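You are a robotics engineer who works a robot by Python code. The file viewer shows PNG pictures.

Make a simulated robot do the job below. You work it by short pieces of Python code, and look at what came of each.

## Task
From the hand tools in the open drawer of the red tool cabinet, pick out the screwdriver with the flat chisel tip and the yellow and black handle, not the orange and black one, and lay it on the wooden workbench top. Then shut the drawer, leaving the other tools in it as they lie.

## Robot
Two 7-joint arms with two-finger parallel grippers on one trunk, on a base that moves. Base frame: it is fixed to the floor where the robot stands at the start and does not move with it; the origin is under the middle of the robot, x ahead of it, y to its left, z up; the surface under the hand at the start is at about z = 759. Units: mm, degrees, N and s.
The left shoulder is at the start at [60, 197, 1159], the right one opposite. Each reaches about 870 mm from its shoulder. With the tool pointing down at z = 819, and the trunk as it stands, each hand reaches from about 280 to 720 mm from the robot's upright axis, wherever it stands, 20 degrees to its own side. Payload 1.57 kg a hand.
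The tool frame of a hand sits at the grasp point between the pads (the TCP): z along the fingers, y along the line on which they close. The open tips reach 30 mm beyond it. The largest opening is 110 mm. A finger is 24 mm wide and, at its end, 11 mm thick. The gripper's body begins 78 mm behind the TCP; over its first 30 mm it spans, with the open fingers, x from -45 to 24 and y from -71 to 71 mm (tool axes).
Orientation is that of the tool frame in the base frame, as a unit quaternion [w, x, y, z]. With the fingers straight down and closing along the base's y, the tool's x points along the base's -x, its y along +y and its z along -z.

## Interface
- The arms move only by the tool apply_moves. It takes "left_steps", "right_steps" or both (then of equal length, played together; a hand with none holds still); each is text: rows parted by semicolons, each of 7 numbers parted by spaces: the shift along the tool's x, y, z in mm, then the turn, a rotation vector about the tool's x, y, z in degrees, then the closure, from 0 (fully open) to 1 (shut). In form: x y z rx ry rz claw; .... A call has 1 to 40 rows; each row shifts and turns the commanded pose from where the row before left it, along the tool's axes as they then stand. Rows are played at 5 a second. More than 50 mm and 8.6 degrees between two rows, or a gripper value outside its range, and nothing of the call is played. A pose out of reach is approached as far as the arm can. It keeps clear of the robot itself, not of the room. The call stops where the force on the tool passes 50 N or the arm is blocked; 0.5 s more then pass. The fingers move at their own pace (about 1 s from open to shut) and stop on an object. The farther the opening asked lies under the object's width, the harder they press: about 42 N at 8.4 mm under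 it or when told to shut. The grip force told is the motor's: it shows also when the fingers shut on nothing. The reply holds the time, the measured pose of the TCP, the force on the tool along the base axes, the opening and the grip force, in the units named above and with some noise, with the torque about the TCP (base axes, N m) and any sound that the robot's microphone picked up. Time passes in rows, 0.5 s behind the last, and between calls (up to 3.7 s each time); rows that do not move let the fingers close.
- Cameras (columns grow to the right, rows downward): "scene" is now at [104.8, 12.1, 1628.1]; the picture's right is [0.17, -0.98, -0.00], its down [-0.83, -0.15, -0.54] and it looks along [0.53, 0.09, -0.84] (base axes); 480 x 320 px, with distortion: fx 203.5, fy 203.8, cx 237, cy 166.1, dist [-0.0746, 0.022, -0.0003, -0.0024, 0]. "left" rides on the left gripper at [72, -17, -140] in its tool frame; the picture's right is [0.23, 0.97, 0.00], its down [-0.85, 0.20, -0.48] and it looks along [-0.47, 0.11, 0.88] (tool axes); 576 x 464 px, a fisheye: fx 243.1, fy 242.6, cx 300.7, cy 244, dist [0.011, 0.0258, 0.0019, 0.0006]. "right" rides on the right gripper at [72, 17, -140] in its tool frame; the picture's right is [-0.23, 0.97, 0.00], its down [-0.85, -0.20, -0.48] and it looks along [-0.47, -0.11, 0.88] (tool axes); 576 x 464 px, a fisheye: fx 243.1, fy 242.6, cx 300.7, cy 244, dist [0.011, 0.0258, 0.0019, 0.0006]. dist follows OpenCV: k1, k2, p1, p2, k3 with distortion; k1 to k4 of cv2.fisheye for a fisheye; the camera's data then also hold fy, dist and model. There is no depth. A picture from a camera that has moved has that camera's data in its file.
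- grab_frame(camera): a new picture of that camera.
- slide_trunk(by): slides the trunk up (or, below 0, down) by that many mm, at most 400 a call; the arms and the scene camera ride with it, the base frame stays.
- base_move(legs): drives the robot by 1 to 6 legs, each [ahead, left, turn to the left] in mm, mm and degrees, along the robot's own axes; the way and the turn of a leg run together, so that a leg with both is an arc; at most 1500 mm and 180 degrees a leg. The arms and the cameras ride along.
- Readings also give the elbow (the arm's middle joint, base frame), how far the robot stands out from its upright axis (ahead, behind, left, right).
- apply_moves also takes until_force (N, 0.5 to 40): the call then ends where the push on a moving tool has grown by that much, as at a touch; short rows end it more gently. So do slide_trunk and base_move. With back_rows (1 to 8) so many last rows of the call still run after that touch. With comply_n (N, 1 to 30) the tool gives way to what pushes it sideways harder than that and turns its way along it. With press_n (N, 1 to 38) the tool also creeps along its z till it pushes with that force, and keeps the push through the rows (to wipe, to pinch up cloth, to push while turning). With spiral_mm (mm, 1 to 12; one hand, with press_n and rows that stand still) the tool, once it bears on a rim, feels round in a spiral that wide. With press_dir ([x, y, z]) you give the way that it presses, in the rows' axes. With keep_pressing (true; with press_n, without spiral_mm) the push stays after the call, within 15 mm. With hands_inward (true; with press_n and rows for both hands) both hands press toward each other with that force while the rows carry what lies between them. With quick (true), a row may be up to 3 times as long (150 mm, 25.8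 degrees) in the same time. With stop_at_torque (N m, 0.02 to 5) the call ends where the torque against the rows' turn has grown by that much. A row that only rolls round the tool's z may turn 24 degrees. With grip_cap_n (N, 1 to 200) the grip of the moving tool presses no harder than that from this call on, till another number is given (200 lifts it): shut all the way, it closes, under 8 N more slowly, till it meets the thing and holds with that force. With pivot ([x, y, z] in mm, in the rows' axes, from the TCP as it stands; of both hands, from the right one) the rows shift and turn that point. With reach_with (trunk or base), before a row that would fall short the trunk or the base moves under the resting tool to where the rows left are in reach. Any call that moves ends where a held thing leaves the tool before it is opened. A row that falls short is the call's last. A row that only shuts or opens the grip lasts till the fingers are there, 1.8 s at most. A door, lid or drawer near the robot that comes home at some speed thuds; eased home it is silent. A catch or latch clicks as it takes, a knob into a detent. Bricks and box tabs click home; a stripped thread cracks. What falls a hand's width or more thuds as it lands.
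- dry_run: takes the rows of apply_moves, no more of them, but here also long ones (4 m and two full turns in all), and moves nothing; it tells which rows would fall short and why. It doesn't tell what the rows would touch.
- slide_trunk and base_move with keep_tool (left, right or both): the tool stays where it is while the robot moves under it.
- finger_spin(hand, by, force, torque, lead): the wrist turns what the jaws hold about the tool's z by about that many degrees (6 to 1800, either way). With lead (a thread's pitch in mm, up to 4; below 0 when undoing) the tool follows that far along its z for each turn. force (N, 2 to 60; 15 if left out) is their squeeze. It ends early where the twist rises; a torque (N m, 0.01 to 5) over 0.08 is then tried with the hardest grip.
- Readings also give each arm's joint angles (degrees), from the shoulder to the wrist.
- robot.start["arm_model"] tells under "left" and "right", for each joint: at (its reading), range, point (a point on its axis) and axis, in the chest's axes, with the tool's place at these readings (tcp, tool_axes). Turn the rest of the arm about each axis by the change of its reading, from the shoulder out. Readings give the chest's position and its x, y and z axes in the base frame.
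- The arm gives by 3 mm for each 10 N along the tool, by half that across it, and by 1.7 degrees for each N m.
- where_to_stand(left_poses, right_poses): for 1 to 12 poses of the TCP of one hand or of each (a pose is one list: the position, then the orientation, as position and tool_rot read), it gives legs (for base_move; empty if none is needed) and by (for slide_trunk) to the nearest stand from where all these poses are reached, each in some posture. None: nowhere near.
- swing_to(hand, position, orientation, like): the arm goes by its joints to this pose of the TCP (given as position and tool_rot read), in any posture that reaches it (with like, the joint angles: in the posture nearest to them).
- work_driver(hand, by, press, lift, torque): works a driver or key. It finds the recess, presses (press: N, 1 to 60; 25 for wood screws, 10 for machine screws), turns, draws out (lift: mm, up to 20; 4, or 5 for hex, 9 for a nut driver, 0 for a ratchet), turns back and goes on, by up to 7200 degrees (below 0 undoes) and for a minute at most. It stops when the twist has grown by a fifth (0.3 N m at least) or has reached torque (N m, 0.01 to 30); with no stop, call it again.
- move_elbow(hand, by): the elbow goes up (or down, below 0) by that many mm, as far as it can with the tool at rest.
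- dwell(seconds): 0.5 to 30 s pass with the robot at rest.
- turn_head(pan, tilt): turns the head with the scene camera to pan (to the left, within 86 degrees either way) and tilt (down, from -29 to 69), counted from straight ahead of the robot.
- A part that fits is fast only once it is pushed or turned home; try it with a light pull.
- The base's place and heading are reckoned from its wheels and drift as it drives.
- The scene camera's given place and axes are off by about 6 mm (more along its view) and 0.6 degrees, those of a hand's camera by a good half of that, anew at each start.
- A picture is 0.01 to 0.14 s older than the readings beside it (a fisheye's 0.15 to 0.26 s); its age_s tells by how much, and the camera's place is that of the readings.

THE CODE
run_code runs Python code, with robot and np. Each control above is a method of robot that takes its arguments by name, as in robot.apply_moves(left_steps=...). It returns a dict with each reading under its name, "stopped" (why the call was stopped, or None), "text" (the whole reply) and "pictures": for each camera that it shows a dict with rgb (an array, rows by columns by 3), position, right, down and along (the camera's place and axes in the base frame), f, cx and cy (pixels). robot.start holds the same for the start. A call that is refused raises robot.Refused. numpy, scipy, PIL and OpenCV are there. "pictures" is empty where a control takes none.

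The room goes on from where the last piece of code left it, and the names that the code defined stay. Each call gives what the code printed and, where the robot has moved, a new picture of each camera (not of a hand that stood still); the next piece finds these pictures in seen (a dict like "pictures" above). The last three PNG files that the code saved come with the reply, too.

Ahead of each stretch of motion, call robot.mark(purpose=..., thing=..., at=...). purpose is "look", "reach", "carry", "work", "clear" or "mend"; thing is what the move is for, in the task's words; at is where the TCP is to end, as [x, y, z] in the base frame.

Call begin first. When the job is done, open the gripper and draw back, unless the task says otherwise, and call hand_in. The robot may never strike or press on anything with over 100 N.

Request:
begin()

```text
The code runs in /workdir/runs/start0.
t: 0.0
left_position: [540.3, 170.4, 1080.6]
left_tool_rot: [-0.001, 0.0, 1.0, 0.0]
left_ft_force: [-0.3, -0.2, -0.1]
left_ft_torque: [-0.02, -0.03, -0.02]
left_width: 109.9
left_gripper_force: 0.0
left_joint angles: [-2.9, 28.5, 0.5, 84.7, -0.3, 66.7, 3.4]
left_elbow: [241.0, 188.3, 1417.1]
right_position: [359.9, -272.5, 1155.2]
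right_tool_rot: [-0.001, 0.0, 1.0, 0.0]
right_ft_force: [0.4, 0.6, 0.1]
right_ft_torque: [-0.02, -0.01, 0.01]
right_width: 109.9
right_gripper_force: 0.1
right_joint angles: [1.8, -6.1, -11.5, 116.2, -1.3, 69.7, -12.8]
right_elbow: [62.9, -205.3, 1470.6]
trunk travel left (down, up): [-654.0, 336.0]
robot x, y, heading: [1.3, 0.3, -0.2]
stands out: [584.0, 303.0, 281.0, 343.0]
chest position: [1.0, -0.5, 1158.5]
chest axes: [[1.0, 0.0, -0.0019], [0.0, 1.0, 0.0003], [0.0019, -0.0003, 1.0]]
head pan, tilt: [10.0, 57.3]
at 0 s; pictures: scene, right, left
```

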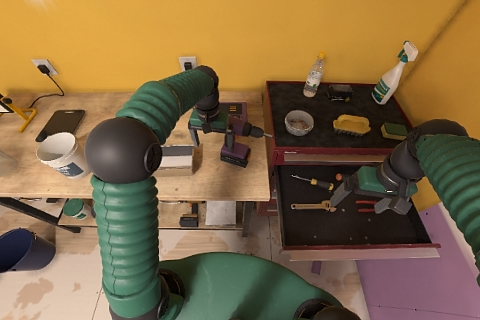

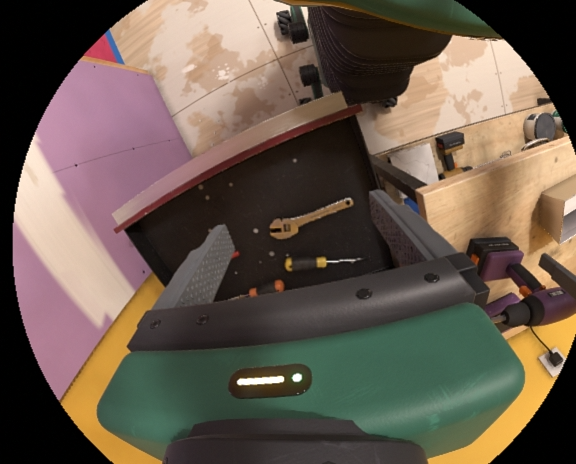

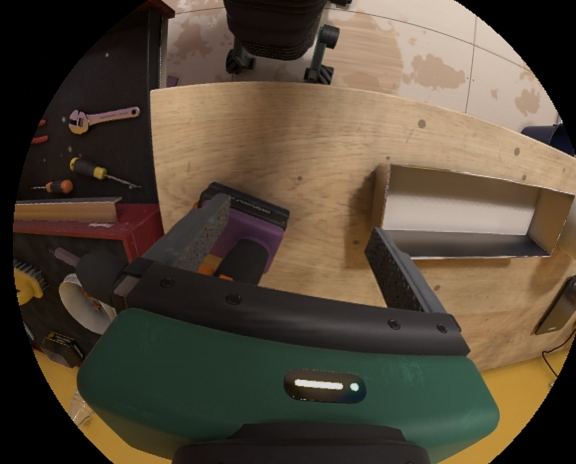

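```python
import numpy as np, cv2
from PIL import Image
S=robot.start
print(S.keys())
P=S['pictures']
for k,v in P.items():
    print(k,{a:(b if a!='rgb' else b.shape) for a,b in v.items()})
def save(img,name,box=None,s=3):
    if box: img=img[box[1]:box[3],box[0]:box[2]]
    Image.fromarray(img).resize((int(img.shape[1]*s),int(img.shape[0]*s)),Image.BICUBIC).save(name)
save(P['scene']['rgb'],'a.png',None,3)
save(P['right']['rgb'],'b.png',(100,70,440,330),4)
save(P['left']['rgb'],'c.png',(0,0,320,320),4)
print(S['arm_model'])
```

```text
dict_keys(['stopped', 'text', 't', 'left_position', 'left_tool_rot', 'left_ft_force', 'left_ft_torque', 'left_width', 'left_gripper_force', 'left_joint angles', 'left_elbow', 'right_position', 'right_tool_rot', 'right_ft_force', 'right_ft_torque', 'right_width', 'right_gripper_force', 'right_joint angles', 'right_elbow', 'trunk travel left (down, up)', 'robot x, y, heading', 'stands out', 'chest position', 'chest axes', 'head pan, tilt', 'pictures', 'arm_model'])
scene {'position': array([ 104.8,   12.1, 1628.1]), 'right': array([ 1.734e-01, -9.849e-01, -6.000e-04]), 'down': array([-0.8298, -0.1457, -0.5387]), 'along': array([ 0.5305,  0.0939, -0.8425]), 'f': 203.5, 'cx': 237.0, 'cy': 166.1, 'fy': 203.8, 'dist': array([-0.0746,  0.022 , -0.0003, -0.0024,  0.    ]), 'model': 'radial', 'age_s': 0.032, 'rgb': (320, 480, 3)}
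right {'position': array([ 286.5, -255.8, 1294.1]), 'right': array([2.272e-01, 9.738e-01, 4.000e-04]), 'down': array([ 0.8553, -0.1998,  0.4781]), 'along': array([ 0.4656, -0.1083, -0.8783]), 'f': 243.1, 'cx': 300.7, 'cy': 244.0, 'fy': 242.6, 'dist': array([0.011 , 0.0258, 0.0019, 0.0006]), 'model': 'fisheye', 'age_s': 0.182, 'rgb': (464, 576, 3)}
left {'position': array([ 468.7,  151.6, 1219.8]), 'right': array([-2.269e-01,  9.740e-01,  5.000e-04]), 'down': array([0.8554, 0.1989, 0.4783]), 'along': array([ 0.4657,  0.1089, -0.8782]), 'f': 243.1, 'cx': 300.7, 'cy': 244.0, 'fy': 242.6, 'dist': array([0.011 , 0.0258, 0.0019, 0.0006]), 'model': 'fisheye', 'age_s': 0.188, 'rgb': (464, 576, 3)}
{'left': {'at': [-2.9, 28.55, 0.48, 84.74, -0.25, 66.66, 3.42], 'range': [[-129.0, 129.0], [-18.0, 155.0], [-147.0, 147.0], [2.0, 147.0], [-164.0, 164.0], [-115.0, 115.0], [-172.0, 172.0]], 'point': [[58.0, 197.5, -99.0], [57.8, 197.5, 1.0], [102.1, 195.3, 83.0], [236.7, 188.2, 257.3], [341.5, 182.1, 250.9], [534.6, 170.5, 168.1], [534.8, 170.5, 98.1]], 'axis': [[-0.0019, 0.0003, 1.0], [0.0506, 0.9987, -0.0002], [-0.4756, 0.0239, -0.8793], [0.058, 0.9983, -0.0042], [-0.9176, 0.0549, 0.3936], [0.0597, 0.9982, -0.0001], [-0.0028, 0.0003, 1.0]], 'slides': [False, False, False, False, False, False, False], 'tcp': [535.2, 170.5, -74.9], 'tool_axes': [[-1.0, 0.0, -0.0028], [0.0, 1.0, -0.0003], [0.0028, -0.0003, -1.0]]}, 'right': {'at': [1.8, -6.09, -11.52, 116.24, -1.26, 69.69, -12.81], 'range': [[-129.0, 129.0], [-18.0, 155.0], [-147.0, 147.0], [2.0, 147.0], [-164.0, 164.0], [-115.0, 115.0], [-172.0, 172.0]], 'point': [[58.0, -196.9, -98.9], [57.8, -196.9, 1.1], [47.8, -196.5, 93.8], [58.6, -203.9, 313.7], [161.0, -228.0, 312.9], [353.6, -271.7, 240.4], [353.8, -271.7, 170.4]], 'axis': [[0.0019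, -0.0003, -1.0], [0.0314, 0.9995, -0.0002], [-0.1079, 0.0036, 0.9942], [0.2291, 0.9732, 0.0213], [0.9154, -0.208, -0.3446], [0.2218, 0.9751, 0.0006], [0.0028, 0.0, -1.0]], 'slides': [False, False, False, False, False, False, False], 'tcp': [354.3, -271.7, -2.6], 'tool_axes': [[-1.0, 0.0001, -0.0028], [0.0001, 1.0, 0.0], [0.0028, 0.0, -1.0]]}}
at 0 s; pictures: a.png, b.png, c.png
```

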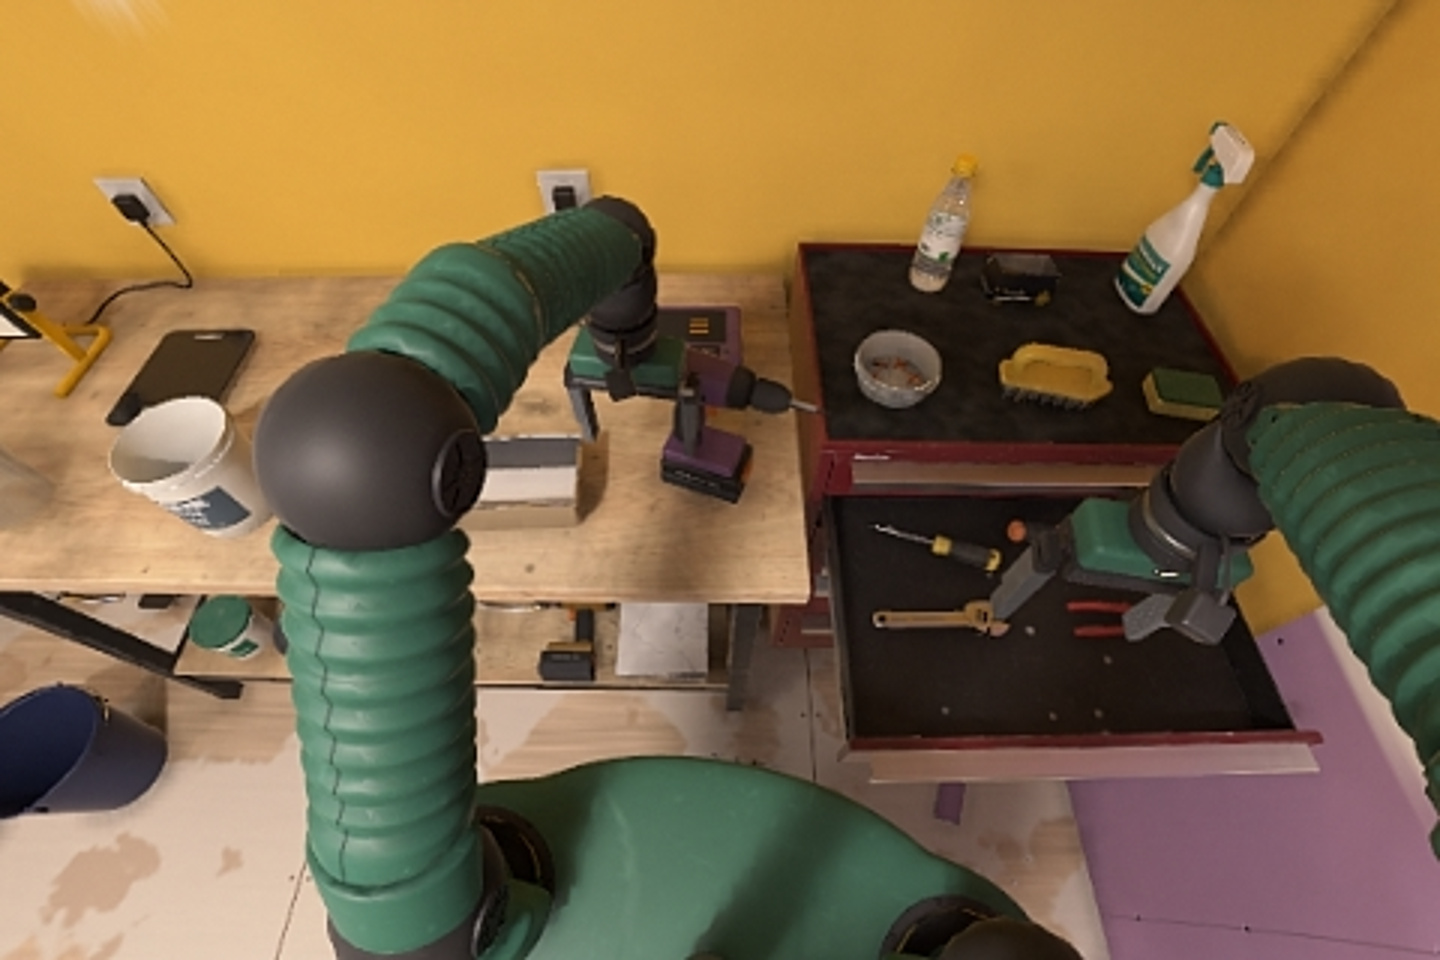

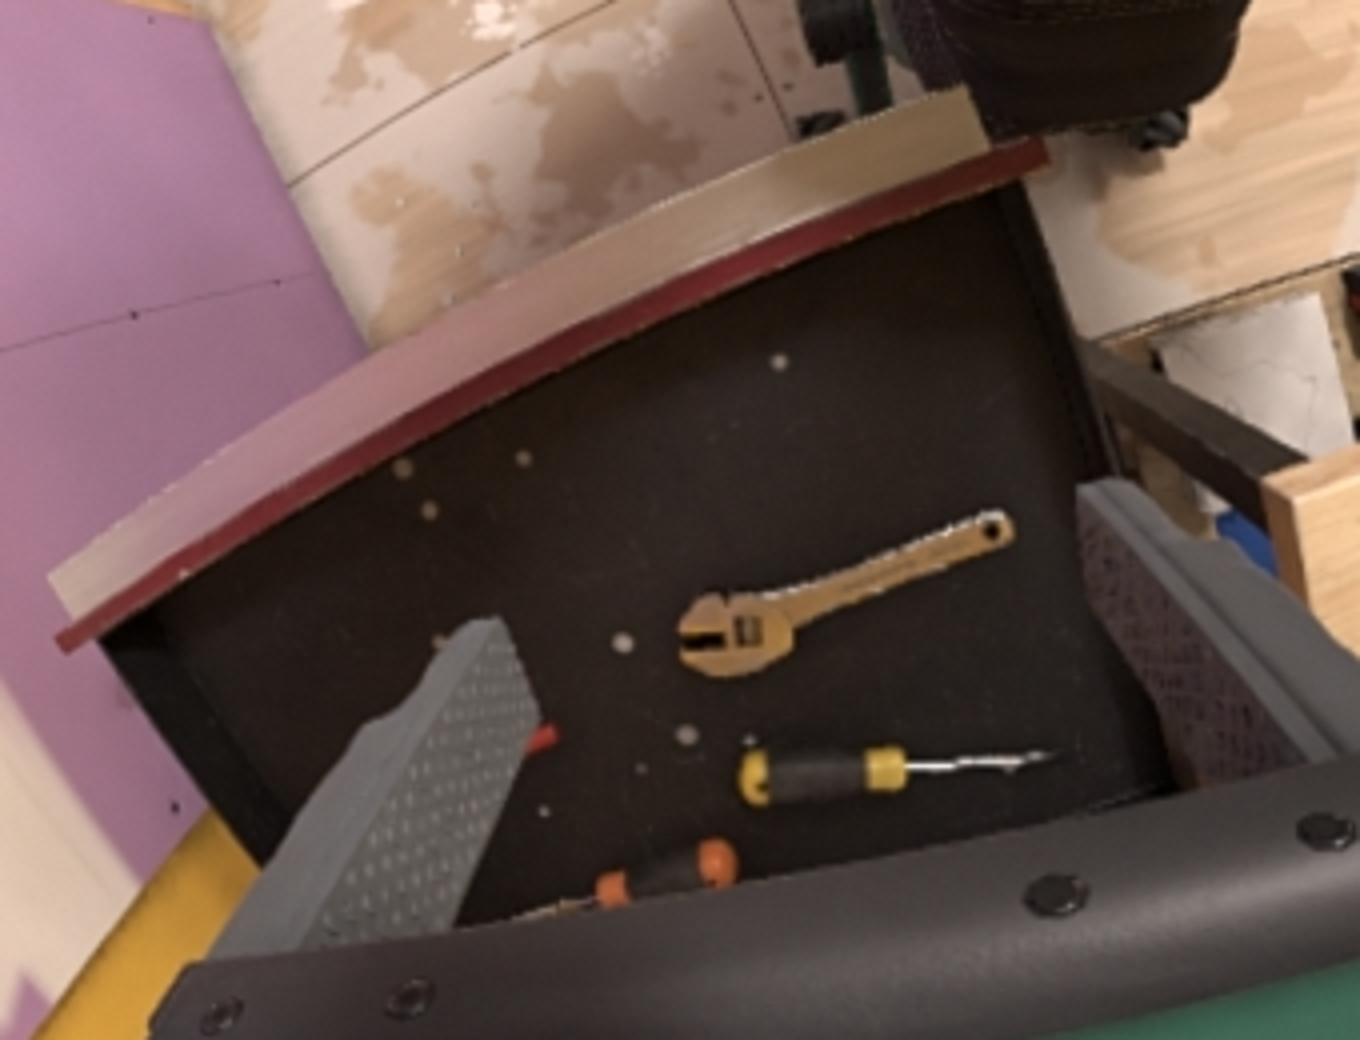

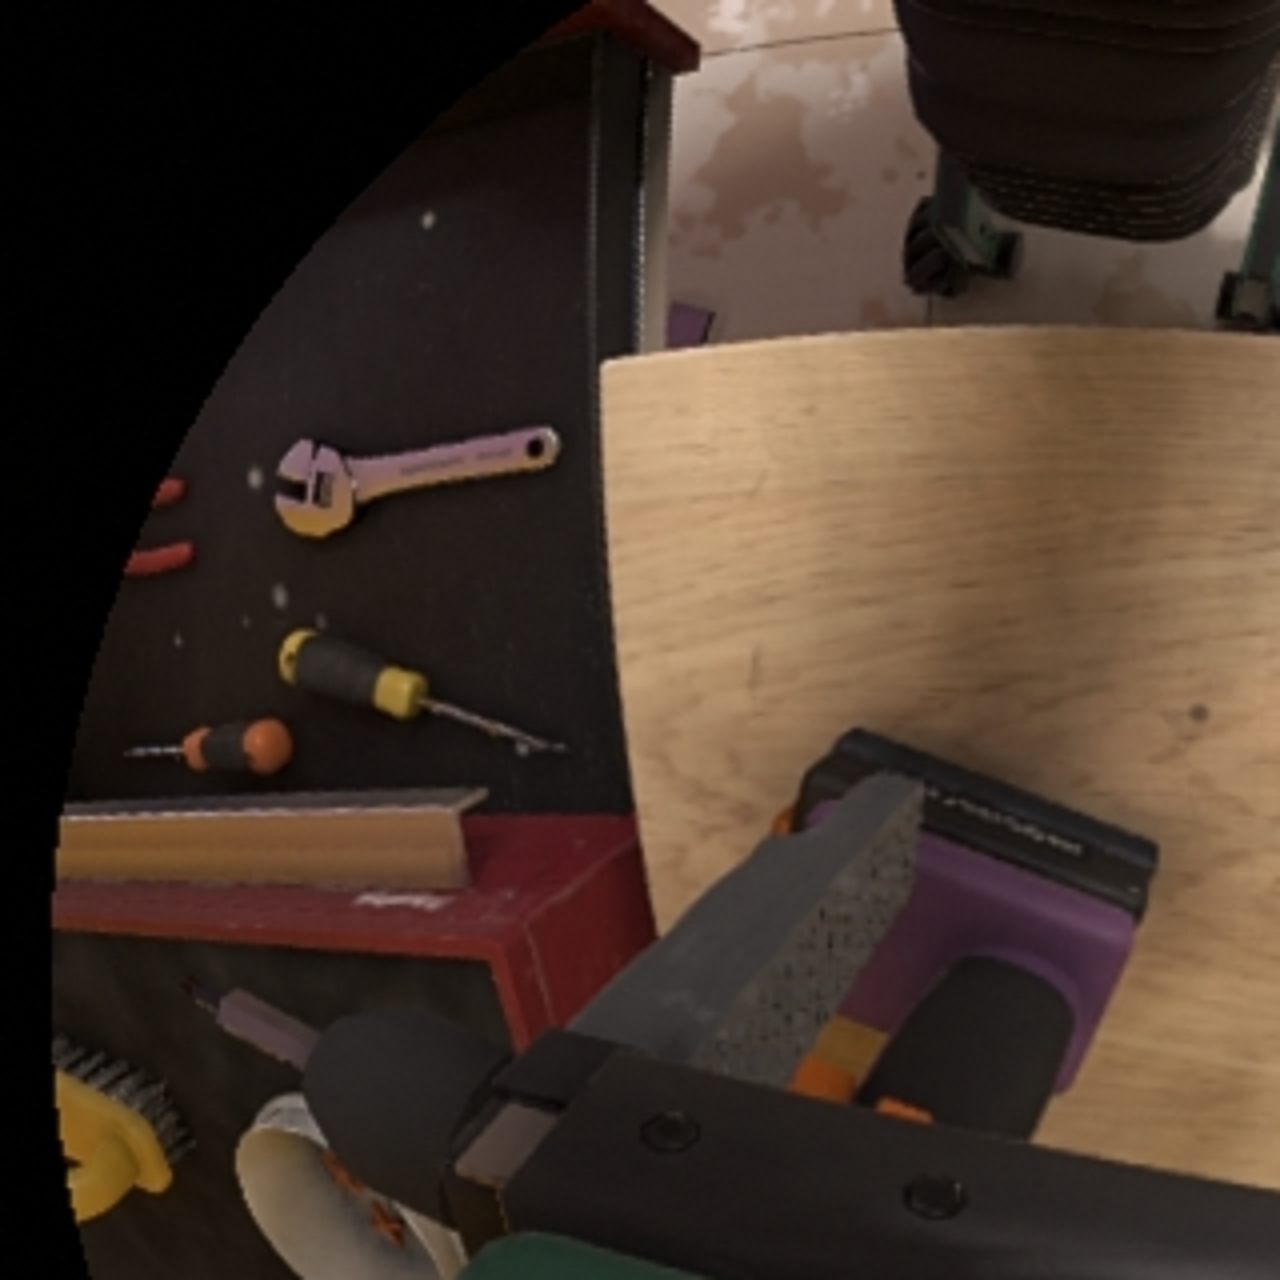

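```python
from scipy.spatial.transform import Rotation as Rot
def KD(c): return np.array([[c['f'],0,c['cx']],[0,c['fy'],c['cy']],[0,0,1.]]), np.array(c['dist'],float)
def CR(c): return np.stack([c['right'],c['down'],c['along']],1)
def ray(c,uv):
    K,D=KD(c); p=np.array(uv,float).reshape(1,1,2)
    if c['model']=='fisheye':
        x=(uv[0]-c['cx'])/c['f']; y=(uv[1]-c['cy'])/c['fy']; r=np.hypot(x,y); t=r
        for _ in range(30):
            f=t*(1+D[0]*t**2+D[1]*t**4+D[2]*t**6+D[3]*t**8)-r
            df=1+3*D[0]*t**2+5*D[1]*t**4+7*D[2]*t**6+9*D[3]*t**8
            t-=f/df
        d=np.array([np.sin(t)*x/r,np.sin(t)*y/r,np.cos(t)])
    else:
        n=cv2.undistortPointsIter(p,K,D,None,None,(3,100,1e-9))[0,0]; d=np.array([n[0],n[1],1])
    d=CR(c)@d
    return np.array(c['position'],float),d/np.linalg.norm(d)
def proj(c,X):
    K,D=KD(c); x=CR(c).T@(np.array(X,float)-c['position'])
    if c['model']=='fisheye':
        r=np.hypot(x[0],x[1]); t=np.arctan2(r,x[2]); td=t*(1+D[0]*t**2+D[1]*t**4+D[2]*t**6+D[3]*t**8)
        return np.array([c['cx']+c['f']*td*x[0]/r,c['cy']+c['fy']*td*x[1]/r])
    return cv2.projectPoints(x.reshape(1,1,3),np.zeros(3),np.zeros(3),K,D)[0][0,0]
def tri(obs):
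    A=np.zeros((3,3));b=np.zeros(3);rs=[ray(c,uv) for c,uv in obs]
    for o,d in rs:
        M=np.eye(3)-np.outer(d,d);A+=M;b+=M@o
    X=np.linalg.solve(A,b)
    return X.round(1),[round(float(np.linalg.norm(np.cross(X-o,d))),1) for o,d in rs]
def onz(c,uv,z):
    o,d=ray(c,uv); return (o+d*(z-o[2])/d[2]).round(1)
def un(p,s,off=(0,0)): return ((p[0]+.5)/s-.5+off[0],(p[1]+.5)/s-.5+off[1])
sc,rc,lc=P['scene'],P['right'],P['left']
def T(s=None,r=None,l=None):
    o=[]
    if s:o.append((sc,un(s,3)))
    if r:o.append((rc,un(r,4,(100,70))))
    if l:o.append((lc,un(l,4)))
    return tri(o)
print('butt',T((997,561),(745,779),(288,655)))
print('collar',T((941,546),(885,769),(400,693)))
print('tip',T((872,526),(1058,754),(568,748)))
print('wrench hole',T((881,620),(992,529),(536,446)))
print('spot',T((945,710),(780,361),(428,218)))
print('spot',T((1030,630),(622,643),(255,478)))
print('orange butt',T((1017,531),(717,862),(268,745)))
print('table corner',T((808,600),(1290,495),(601,365)))
print('drawer front L',T((848,745),(1047,150),(697,48)))
print('drawer front R',T((1322,737),(58,645)))
print('handle L',T((870,781),(966,86)))
print('handle R',T((1319,770),(48,577)))
print('upper handle L',T((853,484),None,(487,790)))
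print('cab top corner',T((826,444),None,(515,930)))
save(sc['rgb'],'a.png',(250,120,450,280),7)
save(sc['rgb'],'b.png',(130,80,290,220),8)
```

```text
butt (array([ 609.2, -365.4,  778.2]), [8.0, 4.1, 5.4])
collar (array([ 626.7, -278.4,  769.6]), [7.7, 3.5, 5.0])
tip (array([ 650.8, -165.5,  756.7]), [4.6, 2.0, 2.8])
wrench hole (array([ 485.9, -187.1,  760.3]), [7.0, 2.6, 5.4])
spot (array([ 365.5, -284.4,  752.7]), [6.1, 3.4, 3.8])
spot (array([ 509.7, -419.4,  753.1]), [7.4, 4.5, 3.6])
orange butt (array([ 672.8, -403.1,  773.6]), [6.2, 3.5, 3.6])
table corner (array([446.5, -61.9, 890.1]), [9.6, 0.9, 8.8])
drawer front L (array([ 285.8, -130.9,  773.4]), [10.0, 9.2, 6.5])
drawer front R (array([ 372.9, -721.4,  869.7]), [5.8, 5.8])
handle L (array([ 242.6, -165.6,  806.4]), [1.7, 1.7])
handle R (array([ 336.1, -721.1,  851.9]), [6.0, 6.0])
upper handle L (array([ 613.3, -100.6,  914.6]), [0.5, 0.5])
cab top corner (array([639.9, -53. , 963.5]), [0.4, 0.4])
at 0 s; pictures: a.png, b.png
```

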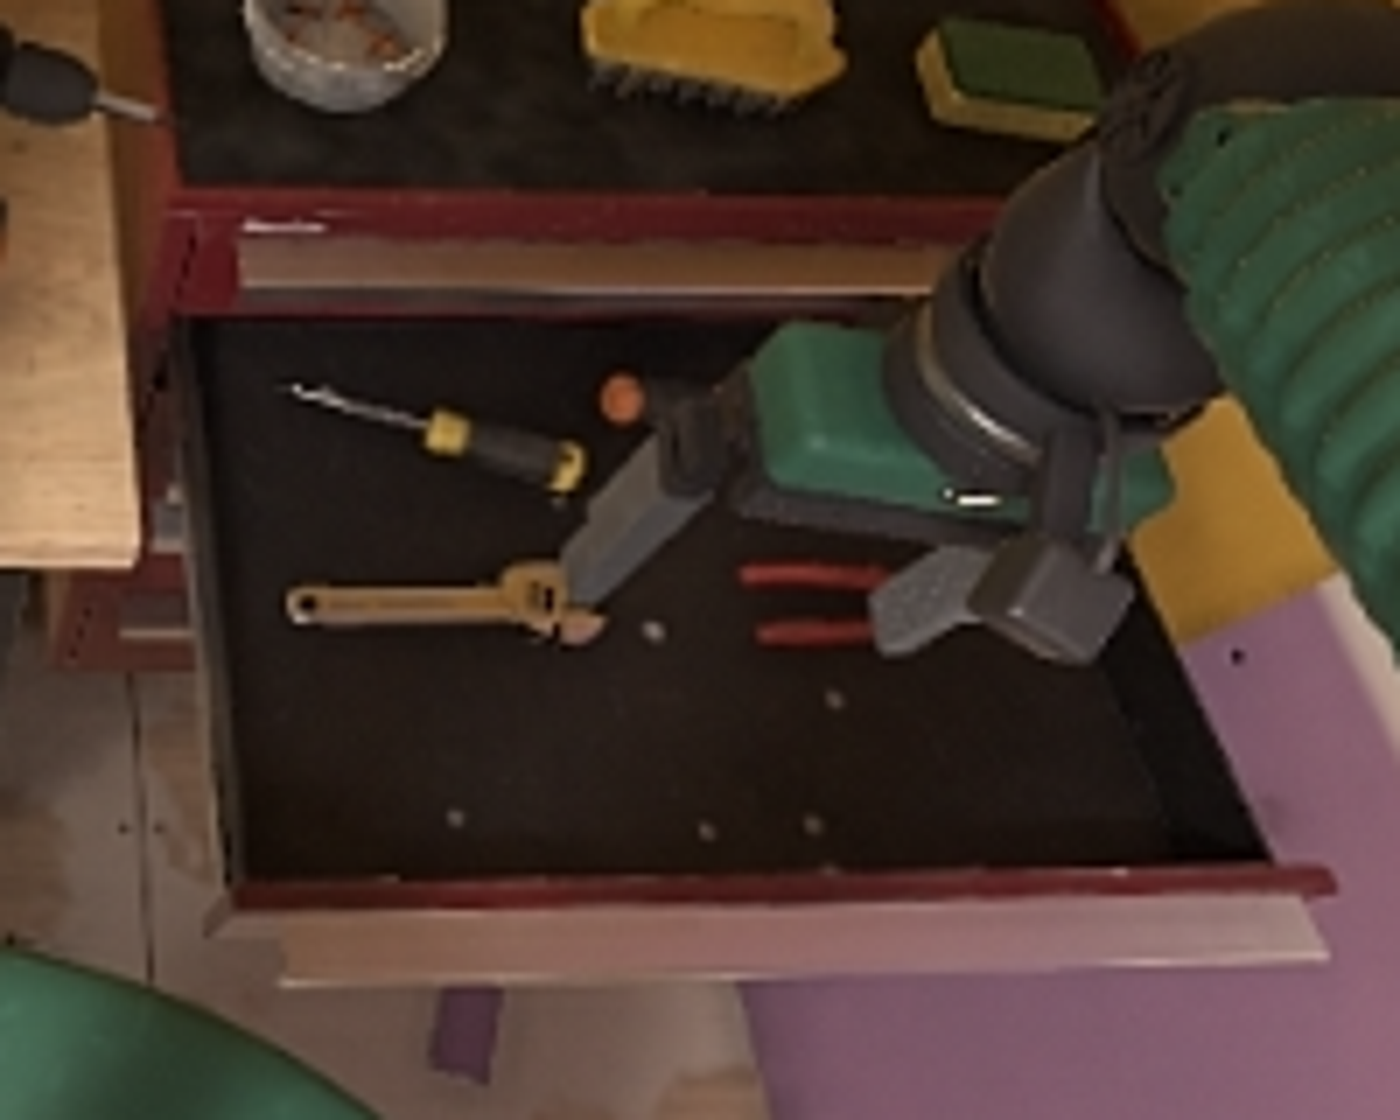

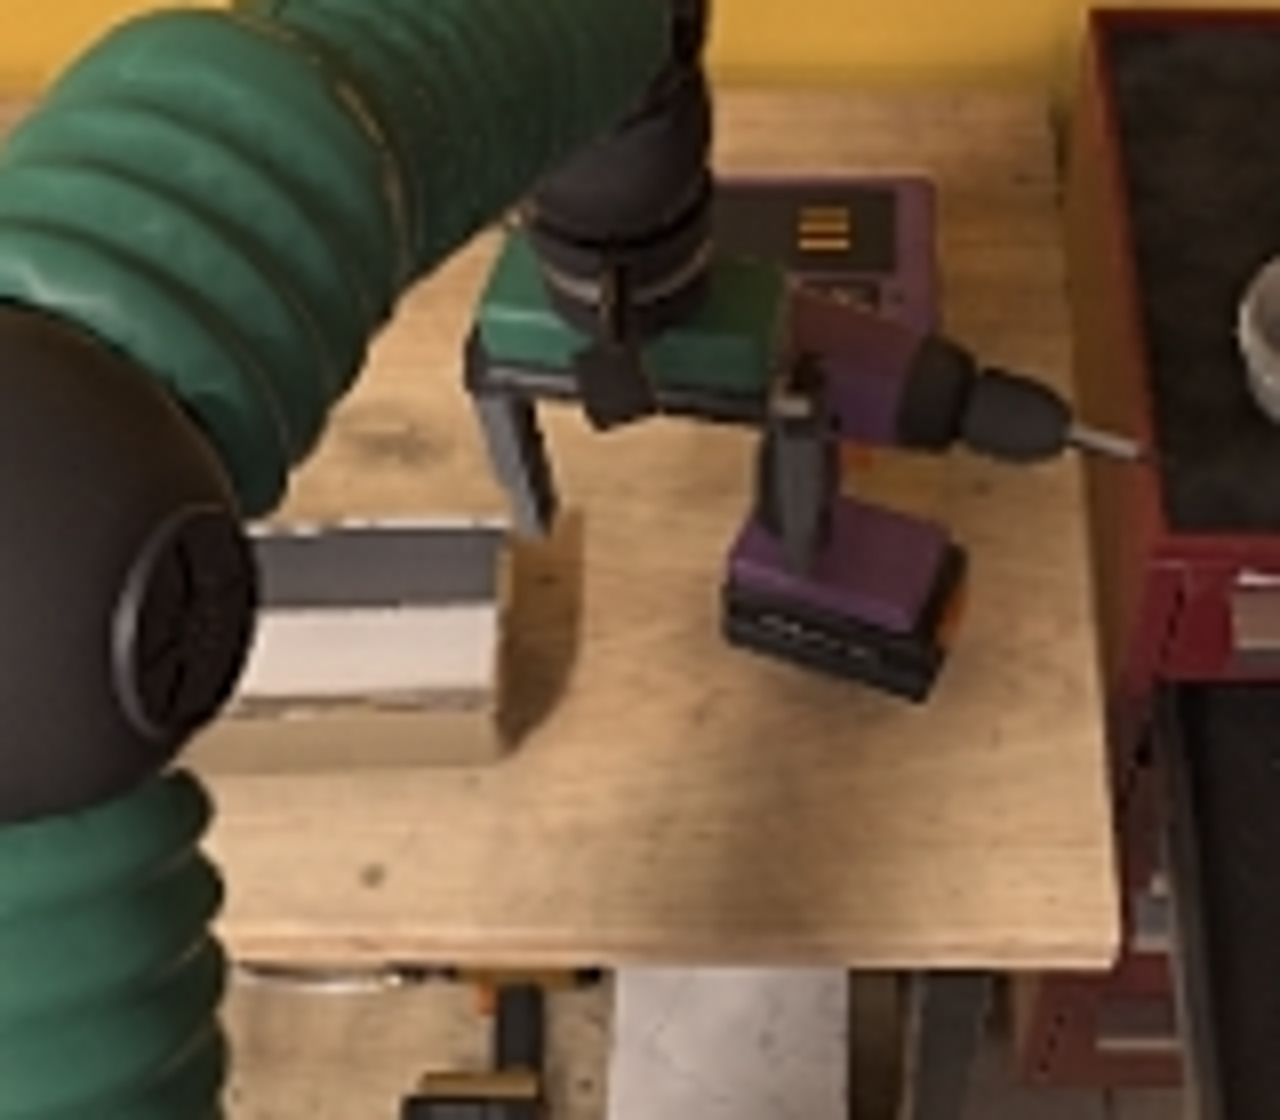

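```python
def avg(cam,n=6):
    ims=[];c=None
    for i in range(n):
        r=robot.grab_frame(camera=cam); c=r['pictures'][cam]; ims.append(c['rgb'].astype(float))
    c=dict(c); c['rgb']=np.clip(np.mean(ims,0),0,255).astype(np.uint8); return c
sc,rc,lc=avg('scene'),avg('right'),avg('left')
for c in (sc,rc,lc): print(c['position'],c['right'],c['along'])
from PIL import ImageDraw
def zoom(c,name,box,s,g=0.7,pts=None,grid=10):
    img=c['rgb'][box[1]:box[3],box[0]:box[2]]
    img=(255*(img/255.)**g).astype(np.uint8)
    im=Image.fromarray(img).resize((img.shape[1]*s,img.shape[0]*s),Image.BICUBIC)
    d=ImageDraw.Draw(im)
    if grid:
        for x in range((box[0]//grid+1)*grid,box[2],grid):
            X=(x-box[0]+.5)*s; d.line([X,0,X,8],fill='cyan'); d.text((X+2,8),str(x),fill='cyan')
        for y in range((box[1]//grid+1)*grid,box[3],grid):
            Y=(y-box[1]+.5)*s; d.line([0,Y,8,Y],fill='cyan'); d.text((10,Y-4),str(y),fill='cyan')
    for p in (pts if pts is not None else []):
        u=proj(c,p); X=(u[0]-box[0]+.5)*s;Y=(u[1]-box[1]+.5)*s
        d.ellipse([X-3,Y-3,X+3,Y+3],outline='lime')
    im.save(name)
zoom(sc,'a.png',(255,135,365,270),10)
zoom(lc,'b.png',(10,90,180,260),8)
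zoom(rc,'c.png',(230,80,450,310),6)
```

```text
[ 104.8   12.1 1628.1] [ 1.734e-01 -9.849e-01 -6.000e-04] [ 0.5305  0.0939 -0.8425]
[ 286.5 -255.8 1294.1] [2.272e-01 9.738e-01 4.000e-04] [ 0.4656 -0.1083 -0.8783]
[ 468.7  151.6 1219.8] [-2.269e-01  9.740e-01  5.000e-04] [ 0.4657  0.1089 -0.8782]
at 0 s; pictures: a.png, b.png, c.png
```

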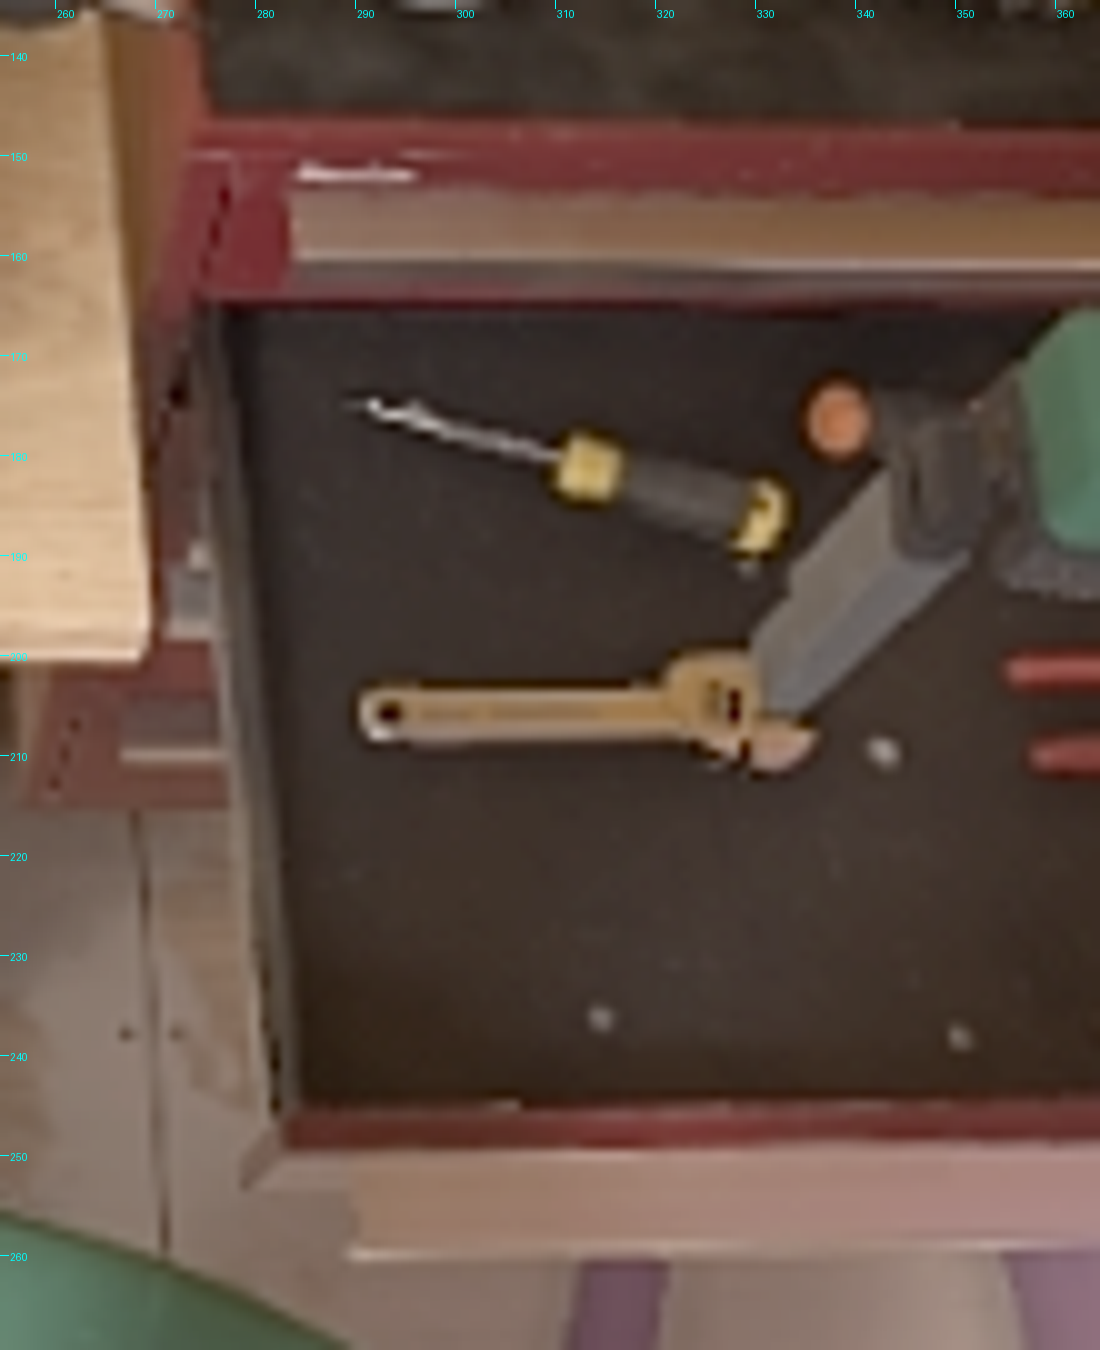

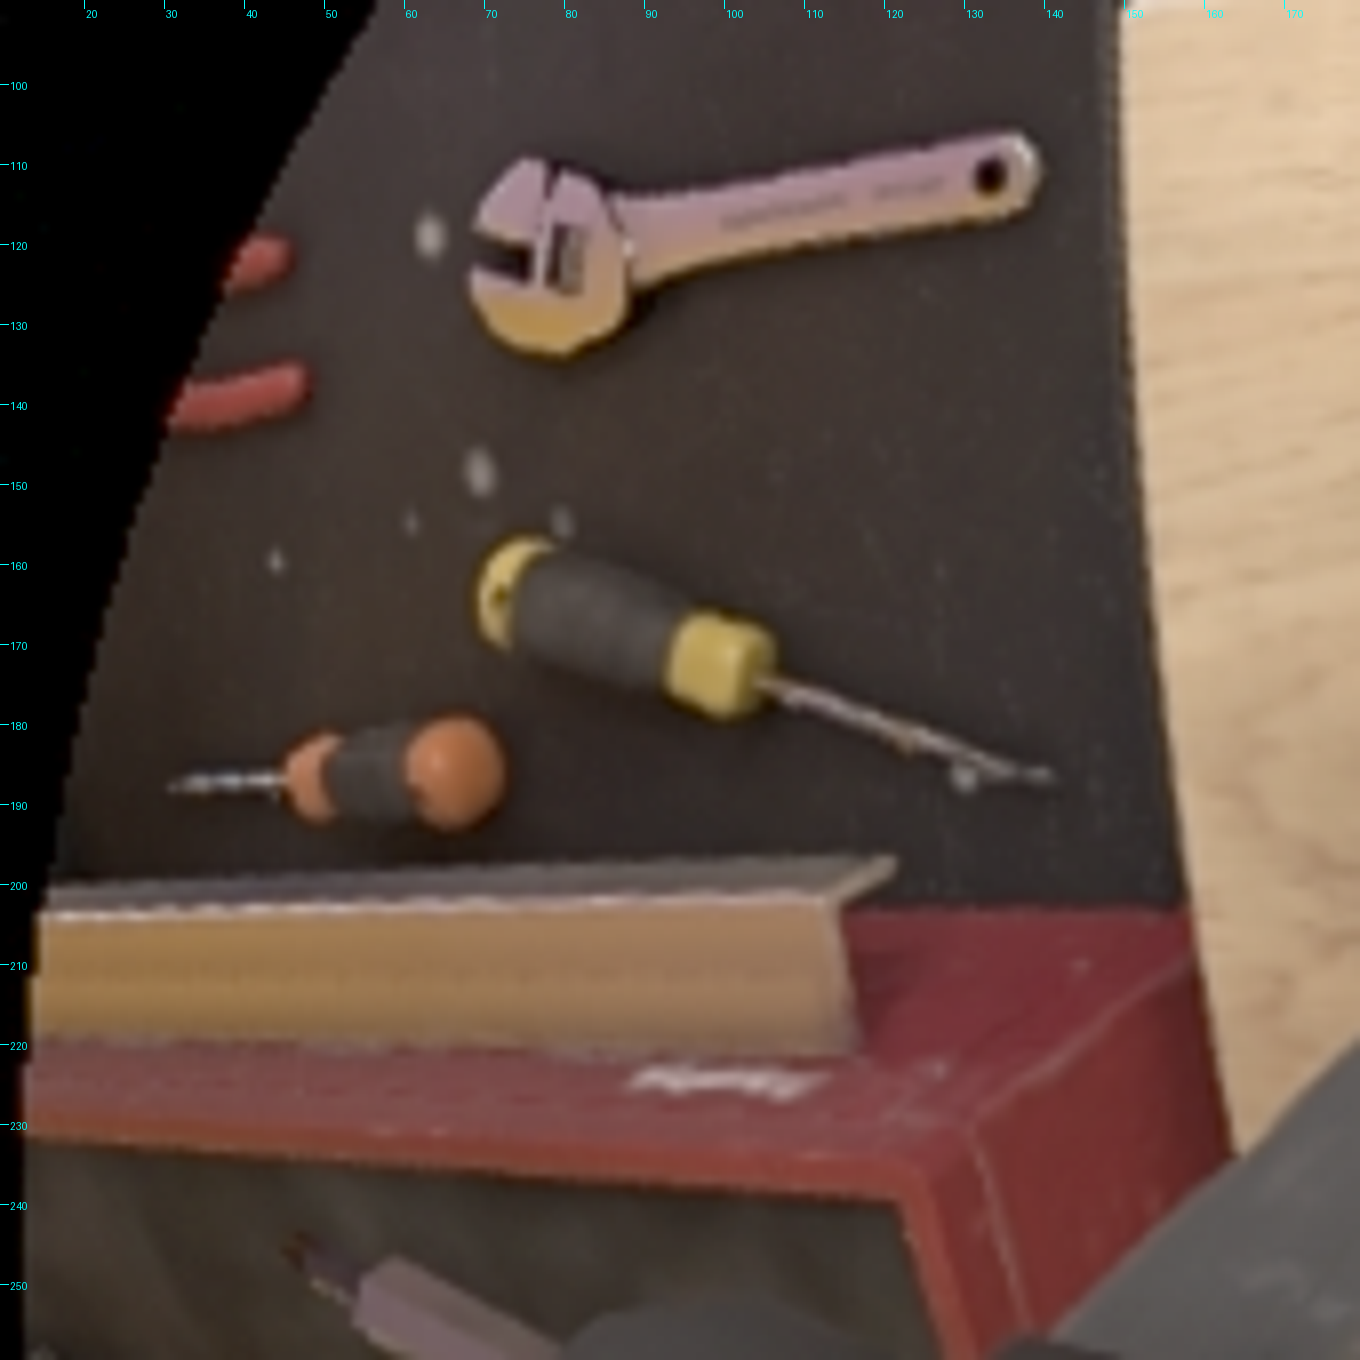

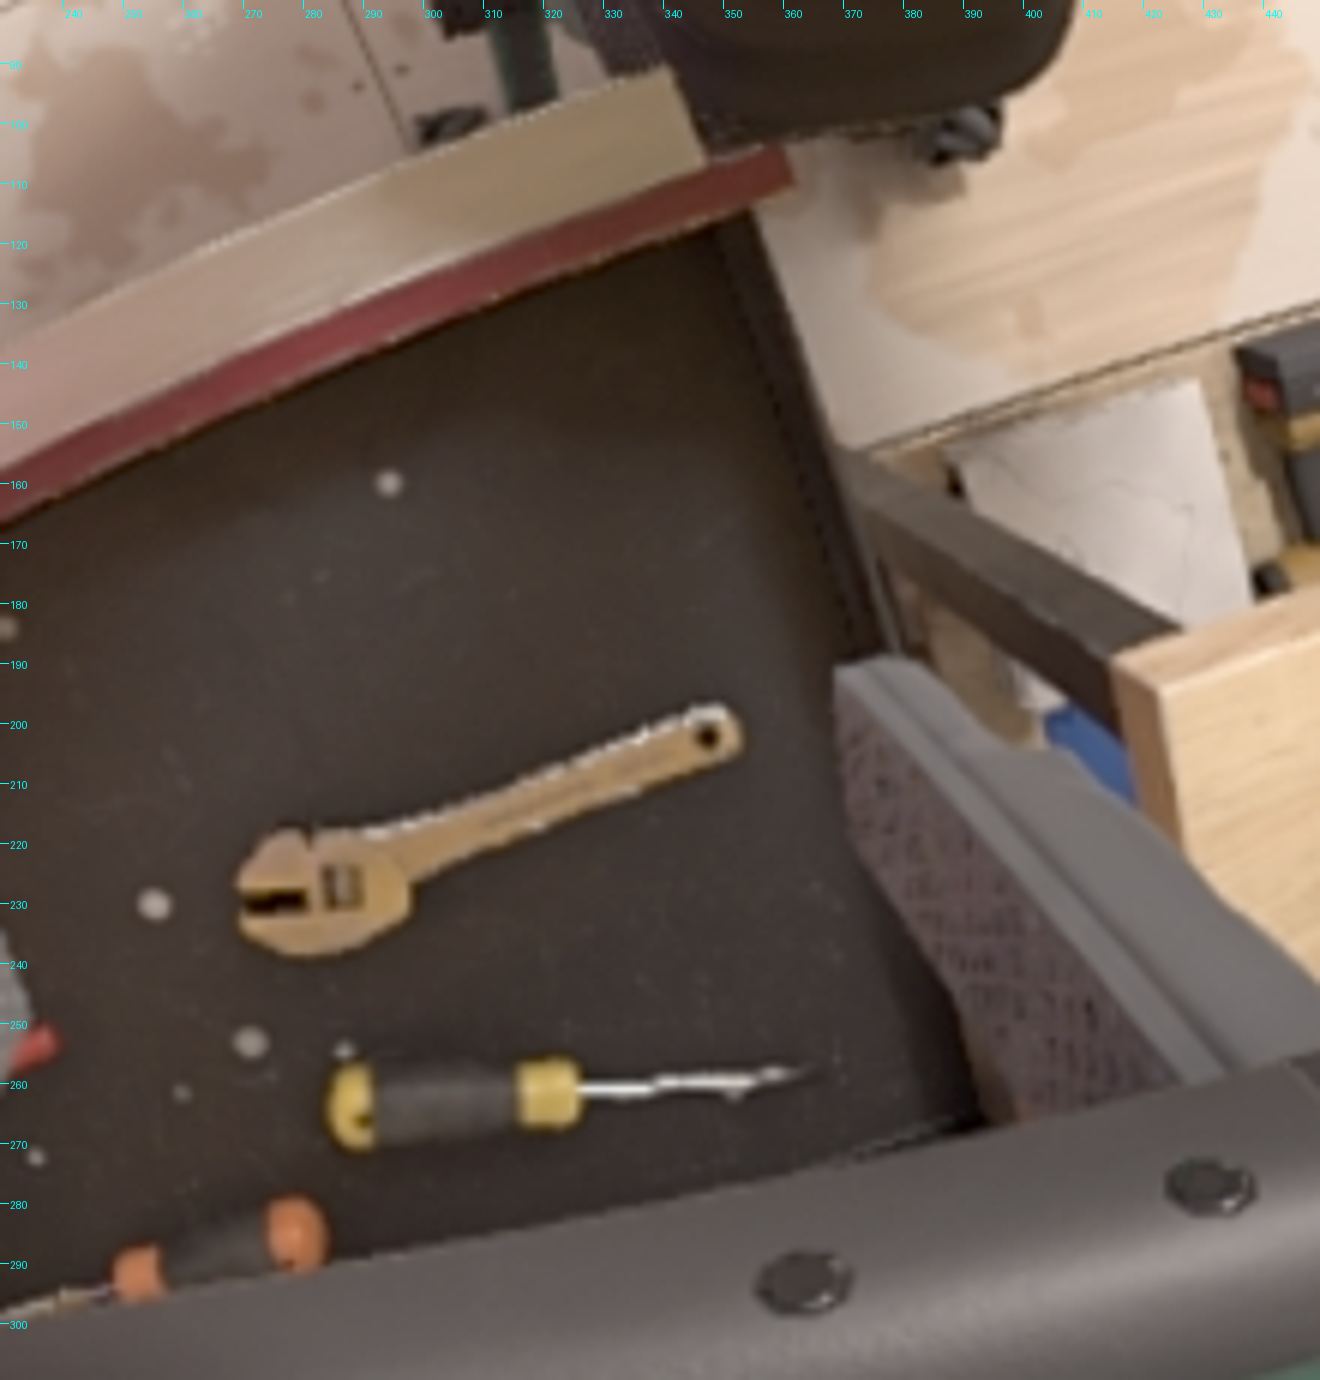

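```python
from scipy.optimize import least_squares
sA=lambda p:un(p,10,(255,135)); lB=lambda p:un(p,8,(10,90)); rC=lambda p:un(p,6,(230,80))
s3=lambda p:un(p,3); r4=lambda p:un(p,4,(100,70)); l4=lambda p:un(p,4); s7=lambda p:un(p,7,(250,120)); s8=lambda p:un(p,8,(130,80))
OBS={
'f1':dict(s=sA((600,1018)),r=rC((389,483)),l=l4((428,218))),
'f2':dict(s=sA((883,751)),r=rC((154,905)),l=lB((430,236))),
'f3':dict(s=sA((749,569)),r=rC((344,1050)),l=lB((562,521))),
'f4':dict(r=rC((251,1042)),l=lB((480,472))),
'f5':dict(r=rC((181,1093)),l=lB((410,523))),
'f6':dict(r=rC((36,1157)),l=lB((276,561))),
'f7':dict(s=sA((959,1037)),r=r4((524,459))),
'f8':dict(s=s7((813,825)),r=r4((429,510))),
'f9':dict(r=rC((735,1092)),l=lB((964,779))),
'whole':dict(s=sA((390,712)),r=rC((708,737)),l=lB((990,175))),
'hhole':dict(s=sA((763,503)),r=rC((363,1119)),l=lB((501,595))),
'collar':dict(s=sA((588,468)),r=rC((549,1094)),l=lB((720,665))),
'shaft0':dict(s=sA((558,459)),r=rC((580,1090)),l=lB((757,682))),
'obutt':dict(s=sA((838,420)),r=rC((297,1236)),l=lB((455,773))),
'tcorner':dict(s=sA((150,645)),r=rC((1162,695)),l=l4((602,364))),
'uh_front':dict(s=sA((294,259)),l=lB((826,897))),
'uh_back':dict(s=sA((292,192)),l=lB((858,1055))),
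'uh_lip':dict(s=sA((288,290)),l=lB((893,856))),
'mat':dict(s=sA((210,118)),l=lB((898,1203))),
'logo':dict(s=sA((355,174)),l=lB((728,1083))),
'dh_L':dict(s=sA((348,1259)),r=rC((670,63))),
'dh_R':dict(s=s7((1328,958)),r=r4((48,577))),
'df_R':dict(s=s7((1337,892)),r=r4((56,638))),
'df_L':dict(s=sA((283,1150)),r=rC((781,141))),
'knot':dict(s=s8((373,876)),l=(421.7,123.6)),
'pl':dict(s=sA((1018,669)),r=rC((44,1042)),l=lB((293,384))),
}
cams={'s':sc,'r':rc,'l':lc}
def adj(c,p):
    c=dict(c);R=Rot.from_rotvec(np.radians(p[3:])).as_matrix()
    c['position']=c['position']+p[:3]
    for k in('right','down','along'):c[k]=R@c[k]
    return c
names=list(OBS)
X0=np.array([tri([(cams[k],uv) for k,uv in OBS[n].items()])[0] for n in names])
def res(x):
    cs={k:adj(cams[k],x[6*i:6*i+6]) for i,k in enumerate('srl')}
    X=x[18:].reshape(-1,3);r=[]
    for n,p in zip(names,X):
        for k,uv in OBS[n].items(): r+=list((proj(cs[k],p)-uv)/0.4)
        if n[0]=='f': r.append((p[2]-np.mean(X[:9,2]))/0.3)
    r.append((np.mean(X[:9,2])-759)/3)
    r+=list(x[:3]/5)+list(x[3:6]/.45)
    for o in(6,12): r+=list(x[o:o+3]/2.5)+list(x[o+3:o+6]/.3)
    return np.array(r)
sol=least_squares(res,np.r_[np.zeros(18),X0.ravel()],loss='soft_l1')
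print(sol.x[:18].reshape(3,6).round(2),sol.cost)
PT=dict(zip(names,sol.x[18:].reshape(-1,3)))
sc2,rc2,lc2=[adj(cams[k],sol.x[6*i:6*i+6]) for i,k in enumerate('srl')]
c2=dict(s=sc2,r=rc2,l=lc2)
for n in names: print(n,PT[n].round(1),[float(np.linalg.norm(proj(c2[k],PT[n])-uv).round(1)) for k,uv in OBS[n].items()])
zu=PT['uh_front'][2]
print('upper handle edge',onz(sc2,sA((1090,265)),zu),onz(lc2,lB((50,916)),zu),onz(lc2,lB((450,905)),zu))
```

```text
[[ 2.17 -2.08  5.07 -0.36 -0.07 -0.2 ]
 [ 0.82  0.27 -0.92  0.08 -0.18 -0.21]
 [-1.49  0.21  0.1  -0.2   0.17  0.14]] 10.524216566046409
f1 [ 366.1 -286.6  758.8] [0.2, 0.1, 0.1]
f2 [ 509.5 -421.4  758.8] [0.1, 0.1, 0.1]
f3 [ 594.3 -363.6  758.8] [0.2, 0.1, 0.0]
f4 [ 581.5 -401.4  758.8] [0.0, 0.0]
f5 [ 599.8 -439.2  758.8] [0.1, 0.1]
f6 [ 618.  -517.   758.8] [0.0, 0.0]
f7 [ 382.5 -442.4  758.8] [0.1, 0.1]
f8 [ 395.6 -510.6  758.8] [0.0, 0.0]
f9 [ 655.6 -201.6  758.8] [0.2, 0.1]
whole [ 487.  -190.5  767.2] [0.2, 0.1, 0.1]
hhole [ 609.9 -357.9  791.1] [0.4, 0.1, 0.3]
collar [ 626.9 -281.4  774.7] [0.0, 0.0, 0.0]
shaft0 [ 630.6 -268.3  772.4] [0.1, 0.4, 0.3]
obutt [ 674.  -406.1  777.7] [0.1, 0.1, 0.1]
tcorner [450.5 -64.3 899.8] [2.0, 0.2, 0.0]
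uh_front [ 614.7 -107.8  928.7] [0.2, 0.1]
uh_back [ 648.8 -105.2  927.1] [0.2, 0.1]
uh_lip [ 615.1 -109.9  904.3] [0.1, 0.0]
mat [650.2 -62.9 969.5] [0.1, 0.0]
logo [ 653.  -129.3  941.5] [0.0, 0.0]
dh_L [ 243.5 -168.3  824.3] [0.3, 0.1]
dh_R [ 343.1 -756.7  823.9] [0.1, 0.1]
df_R [ 382.1 -776.5  823.2] [0.1, 0.1]
df_L [ 274.2 -141.1  833.4] [0.5, 0.2]
knot [419.  305.5 902.7] [0.0, 0.0]
pl [ 556.7 -486.9  766.2] [0.2, 0.1, 0.2]
upper handle edge [ 672.3 -453.2  928.7] [ 664.2 -403.7  928.7] [ 634.7 -224.6  928.7]
at 0 s; pictures: none, as the robot has not moved
```

```python
def q2R(q): return Rot.from_quat([q[1],q[2],q[3],q[0]]).as_matrix()
def R2q(R): q=Rot.from_matrix(R).as_quat(); return [q[3],q[0],q[1],q[2]]
pR,RR=np.array(S['right_position']),q2R(S['right_tool_rot'])
pL,RL=np.array(S['left_position']),q2R(S['left_tool_rot'])
def boxedges(x0,x1,y0,y1,z0,z1,n=8):
    E=[]
    for a in(x0,x1):
        for b in(y0,y1):E.append(np.linspace([a,b,z0],[a,b,z1],n))
        for b in(z0,z1):E.append(np.linspace([a,y0,b],[a,y1,b],n))
    for a in(y0,y1):
        for b in(z0,z1):E.append(np.linspace([x0,a,b],[x1,a,b],n))
    return E
def zoomL(c,name,box,s,lines,g=.7):
    zoom(c,name,box,s,g); im=Image.open(name); d=ImageDraw.Draw(im)
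    for col,L in lines:
        d.line([tuple((proj(c,p)-box[:2]+.5)*s) for p in L],fill=col)
    im.save(name)
def wire(p,R):
    L=[]
    for col,b in (('red',(-45,24,-71,71,-108,-78)),('yellow',(-45,35,-62,62,-150,-108)),('cyan',(-12,12,55,66,-78,30)),('cyan',(-12,12,-66,-55,-78,30))):
        L+=[(col,e@R.T+p) for e in boxedges(*b)]
    return L
zoomL(sc2,'a.png',(170,60,260,160),12,wire(pL,RL))
zoomL(sc2,'b.png',(320,115,450,230),10,wire(pR,RR))
zoomL(rc,'c.png',(80,170,540,464),3,wire(pR,RR))
```

```text
at 0 s; pictures: a.png, b.png, c.png
```

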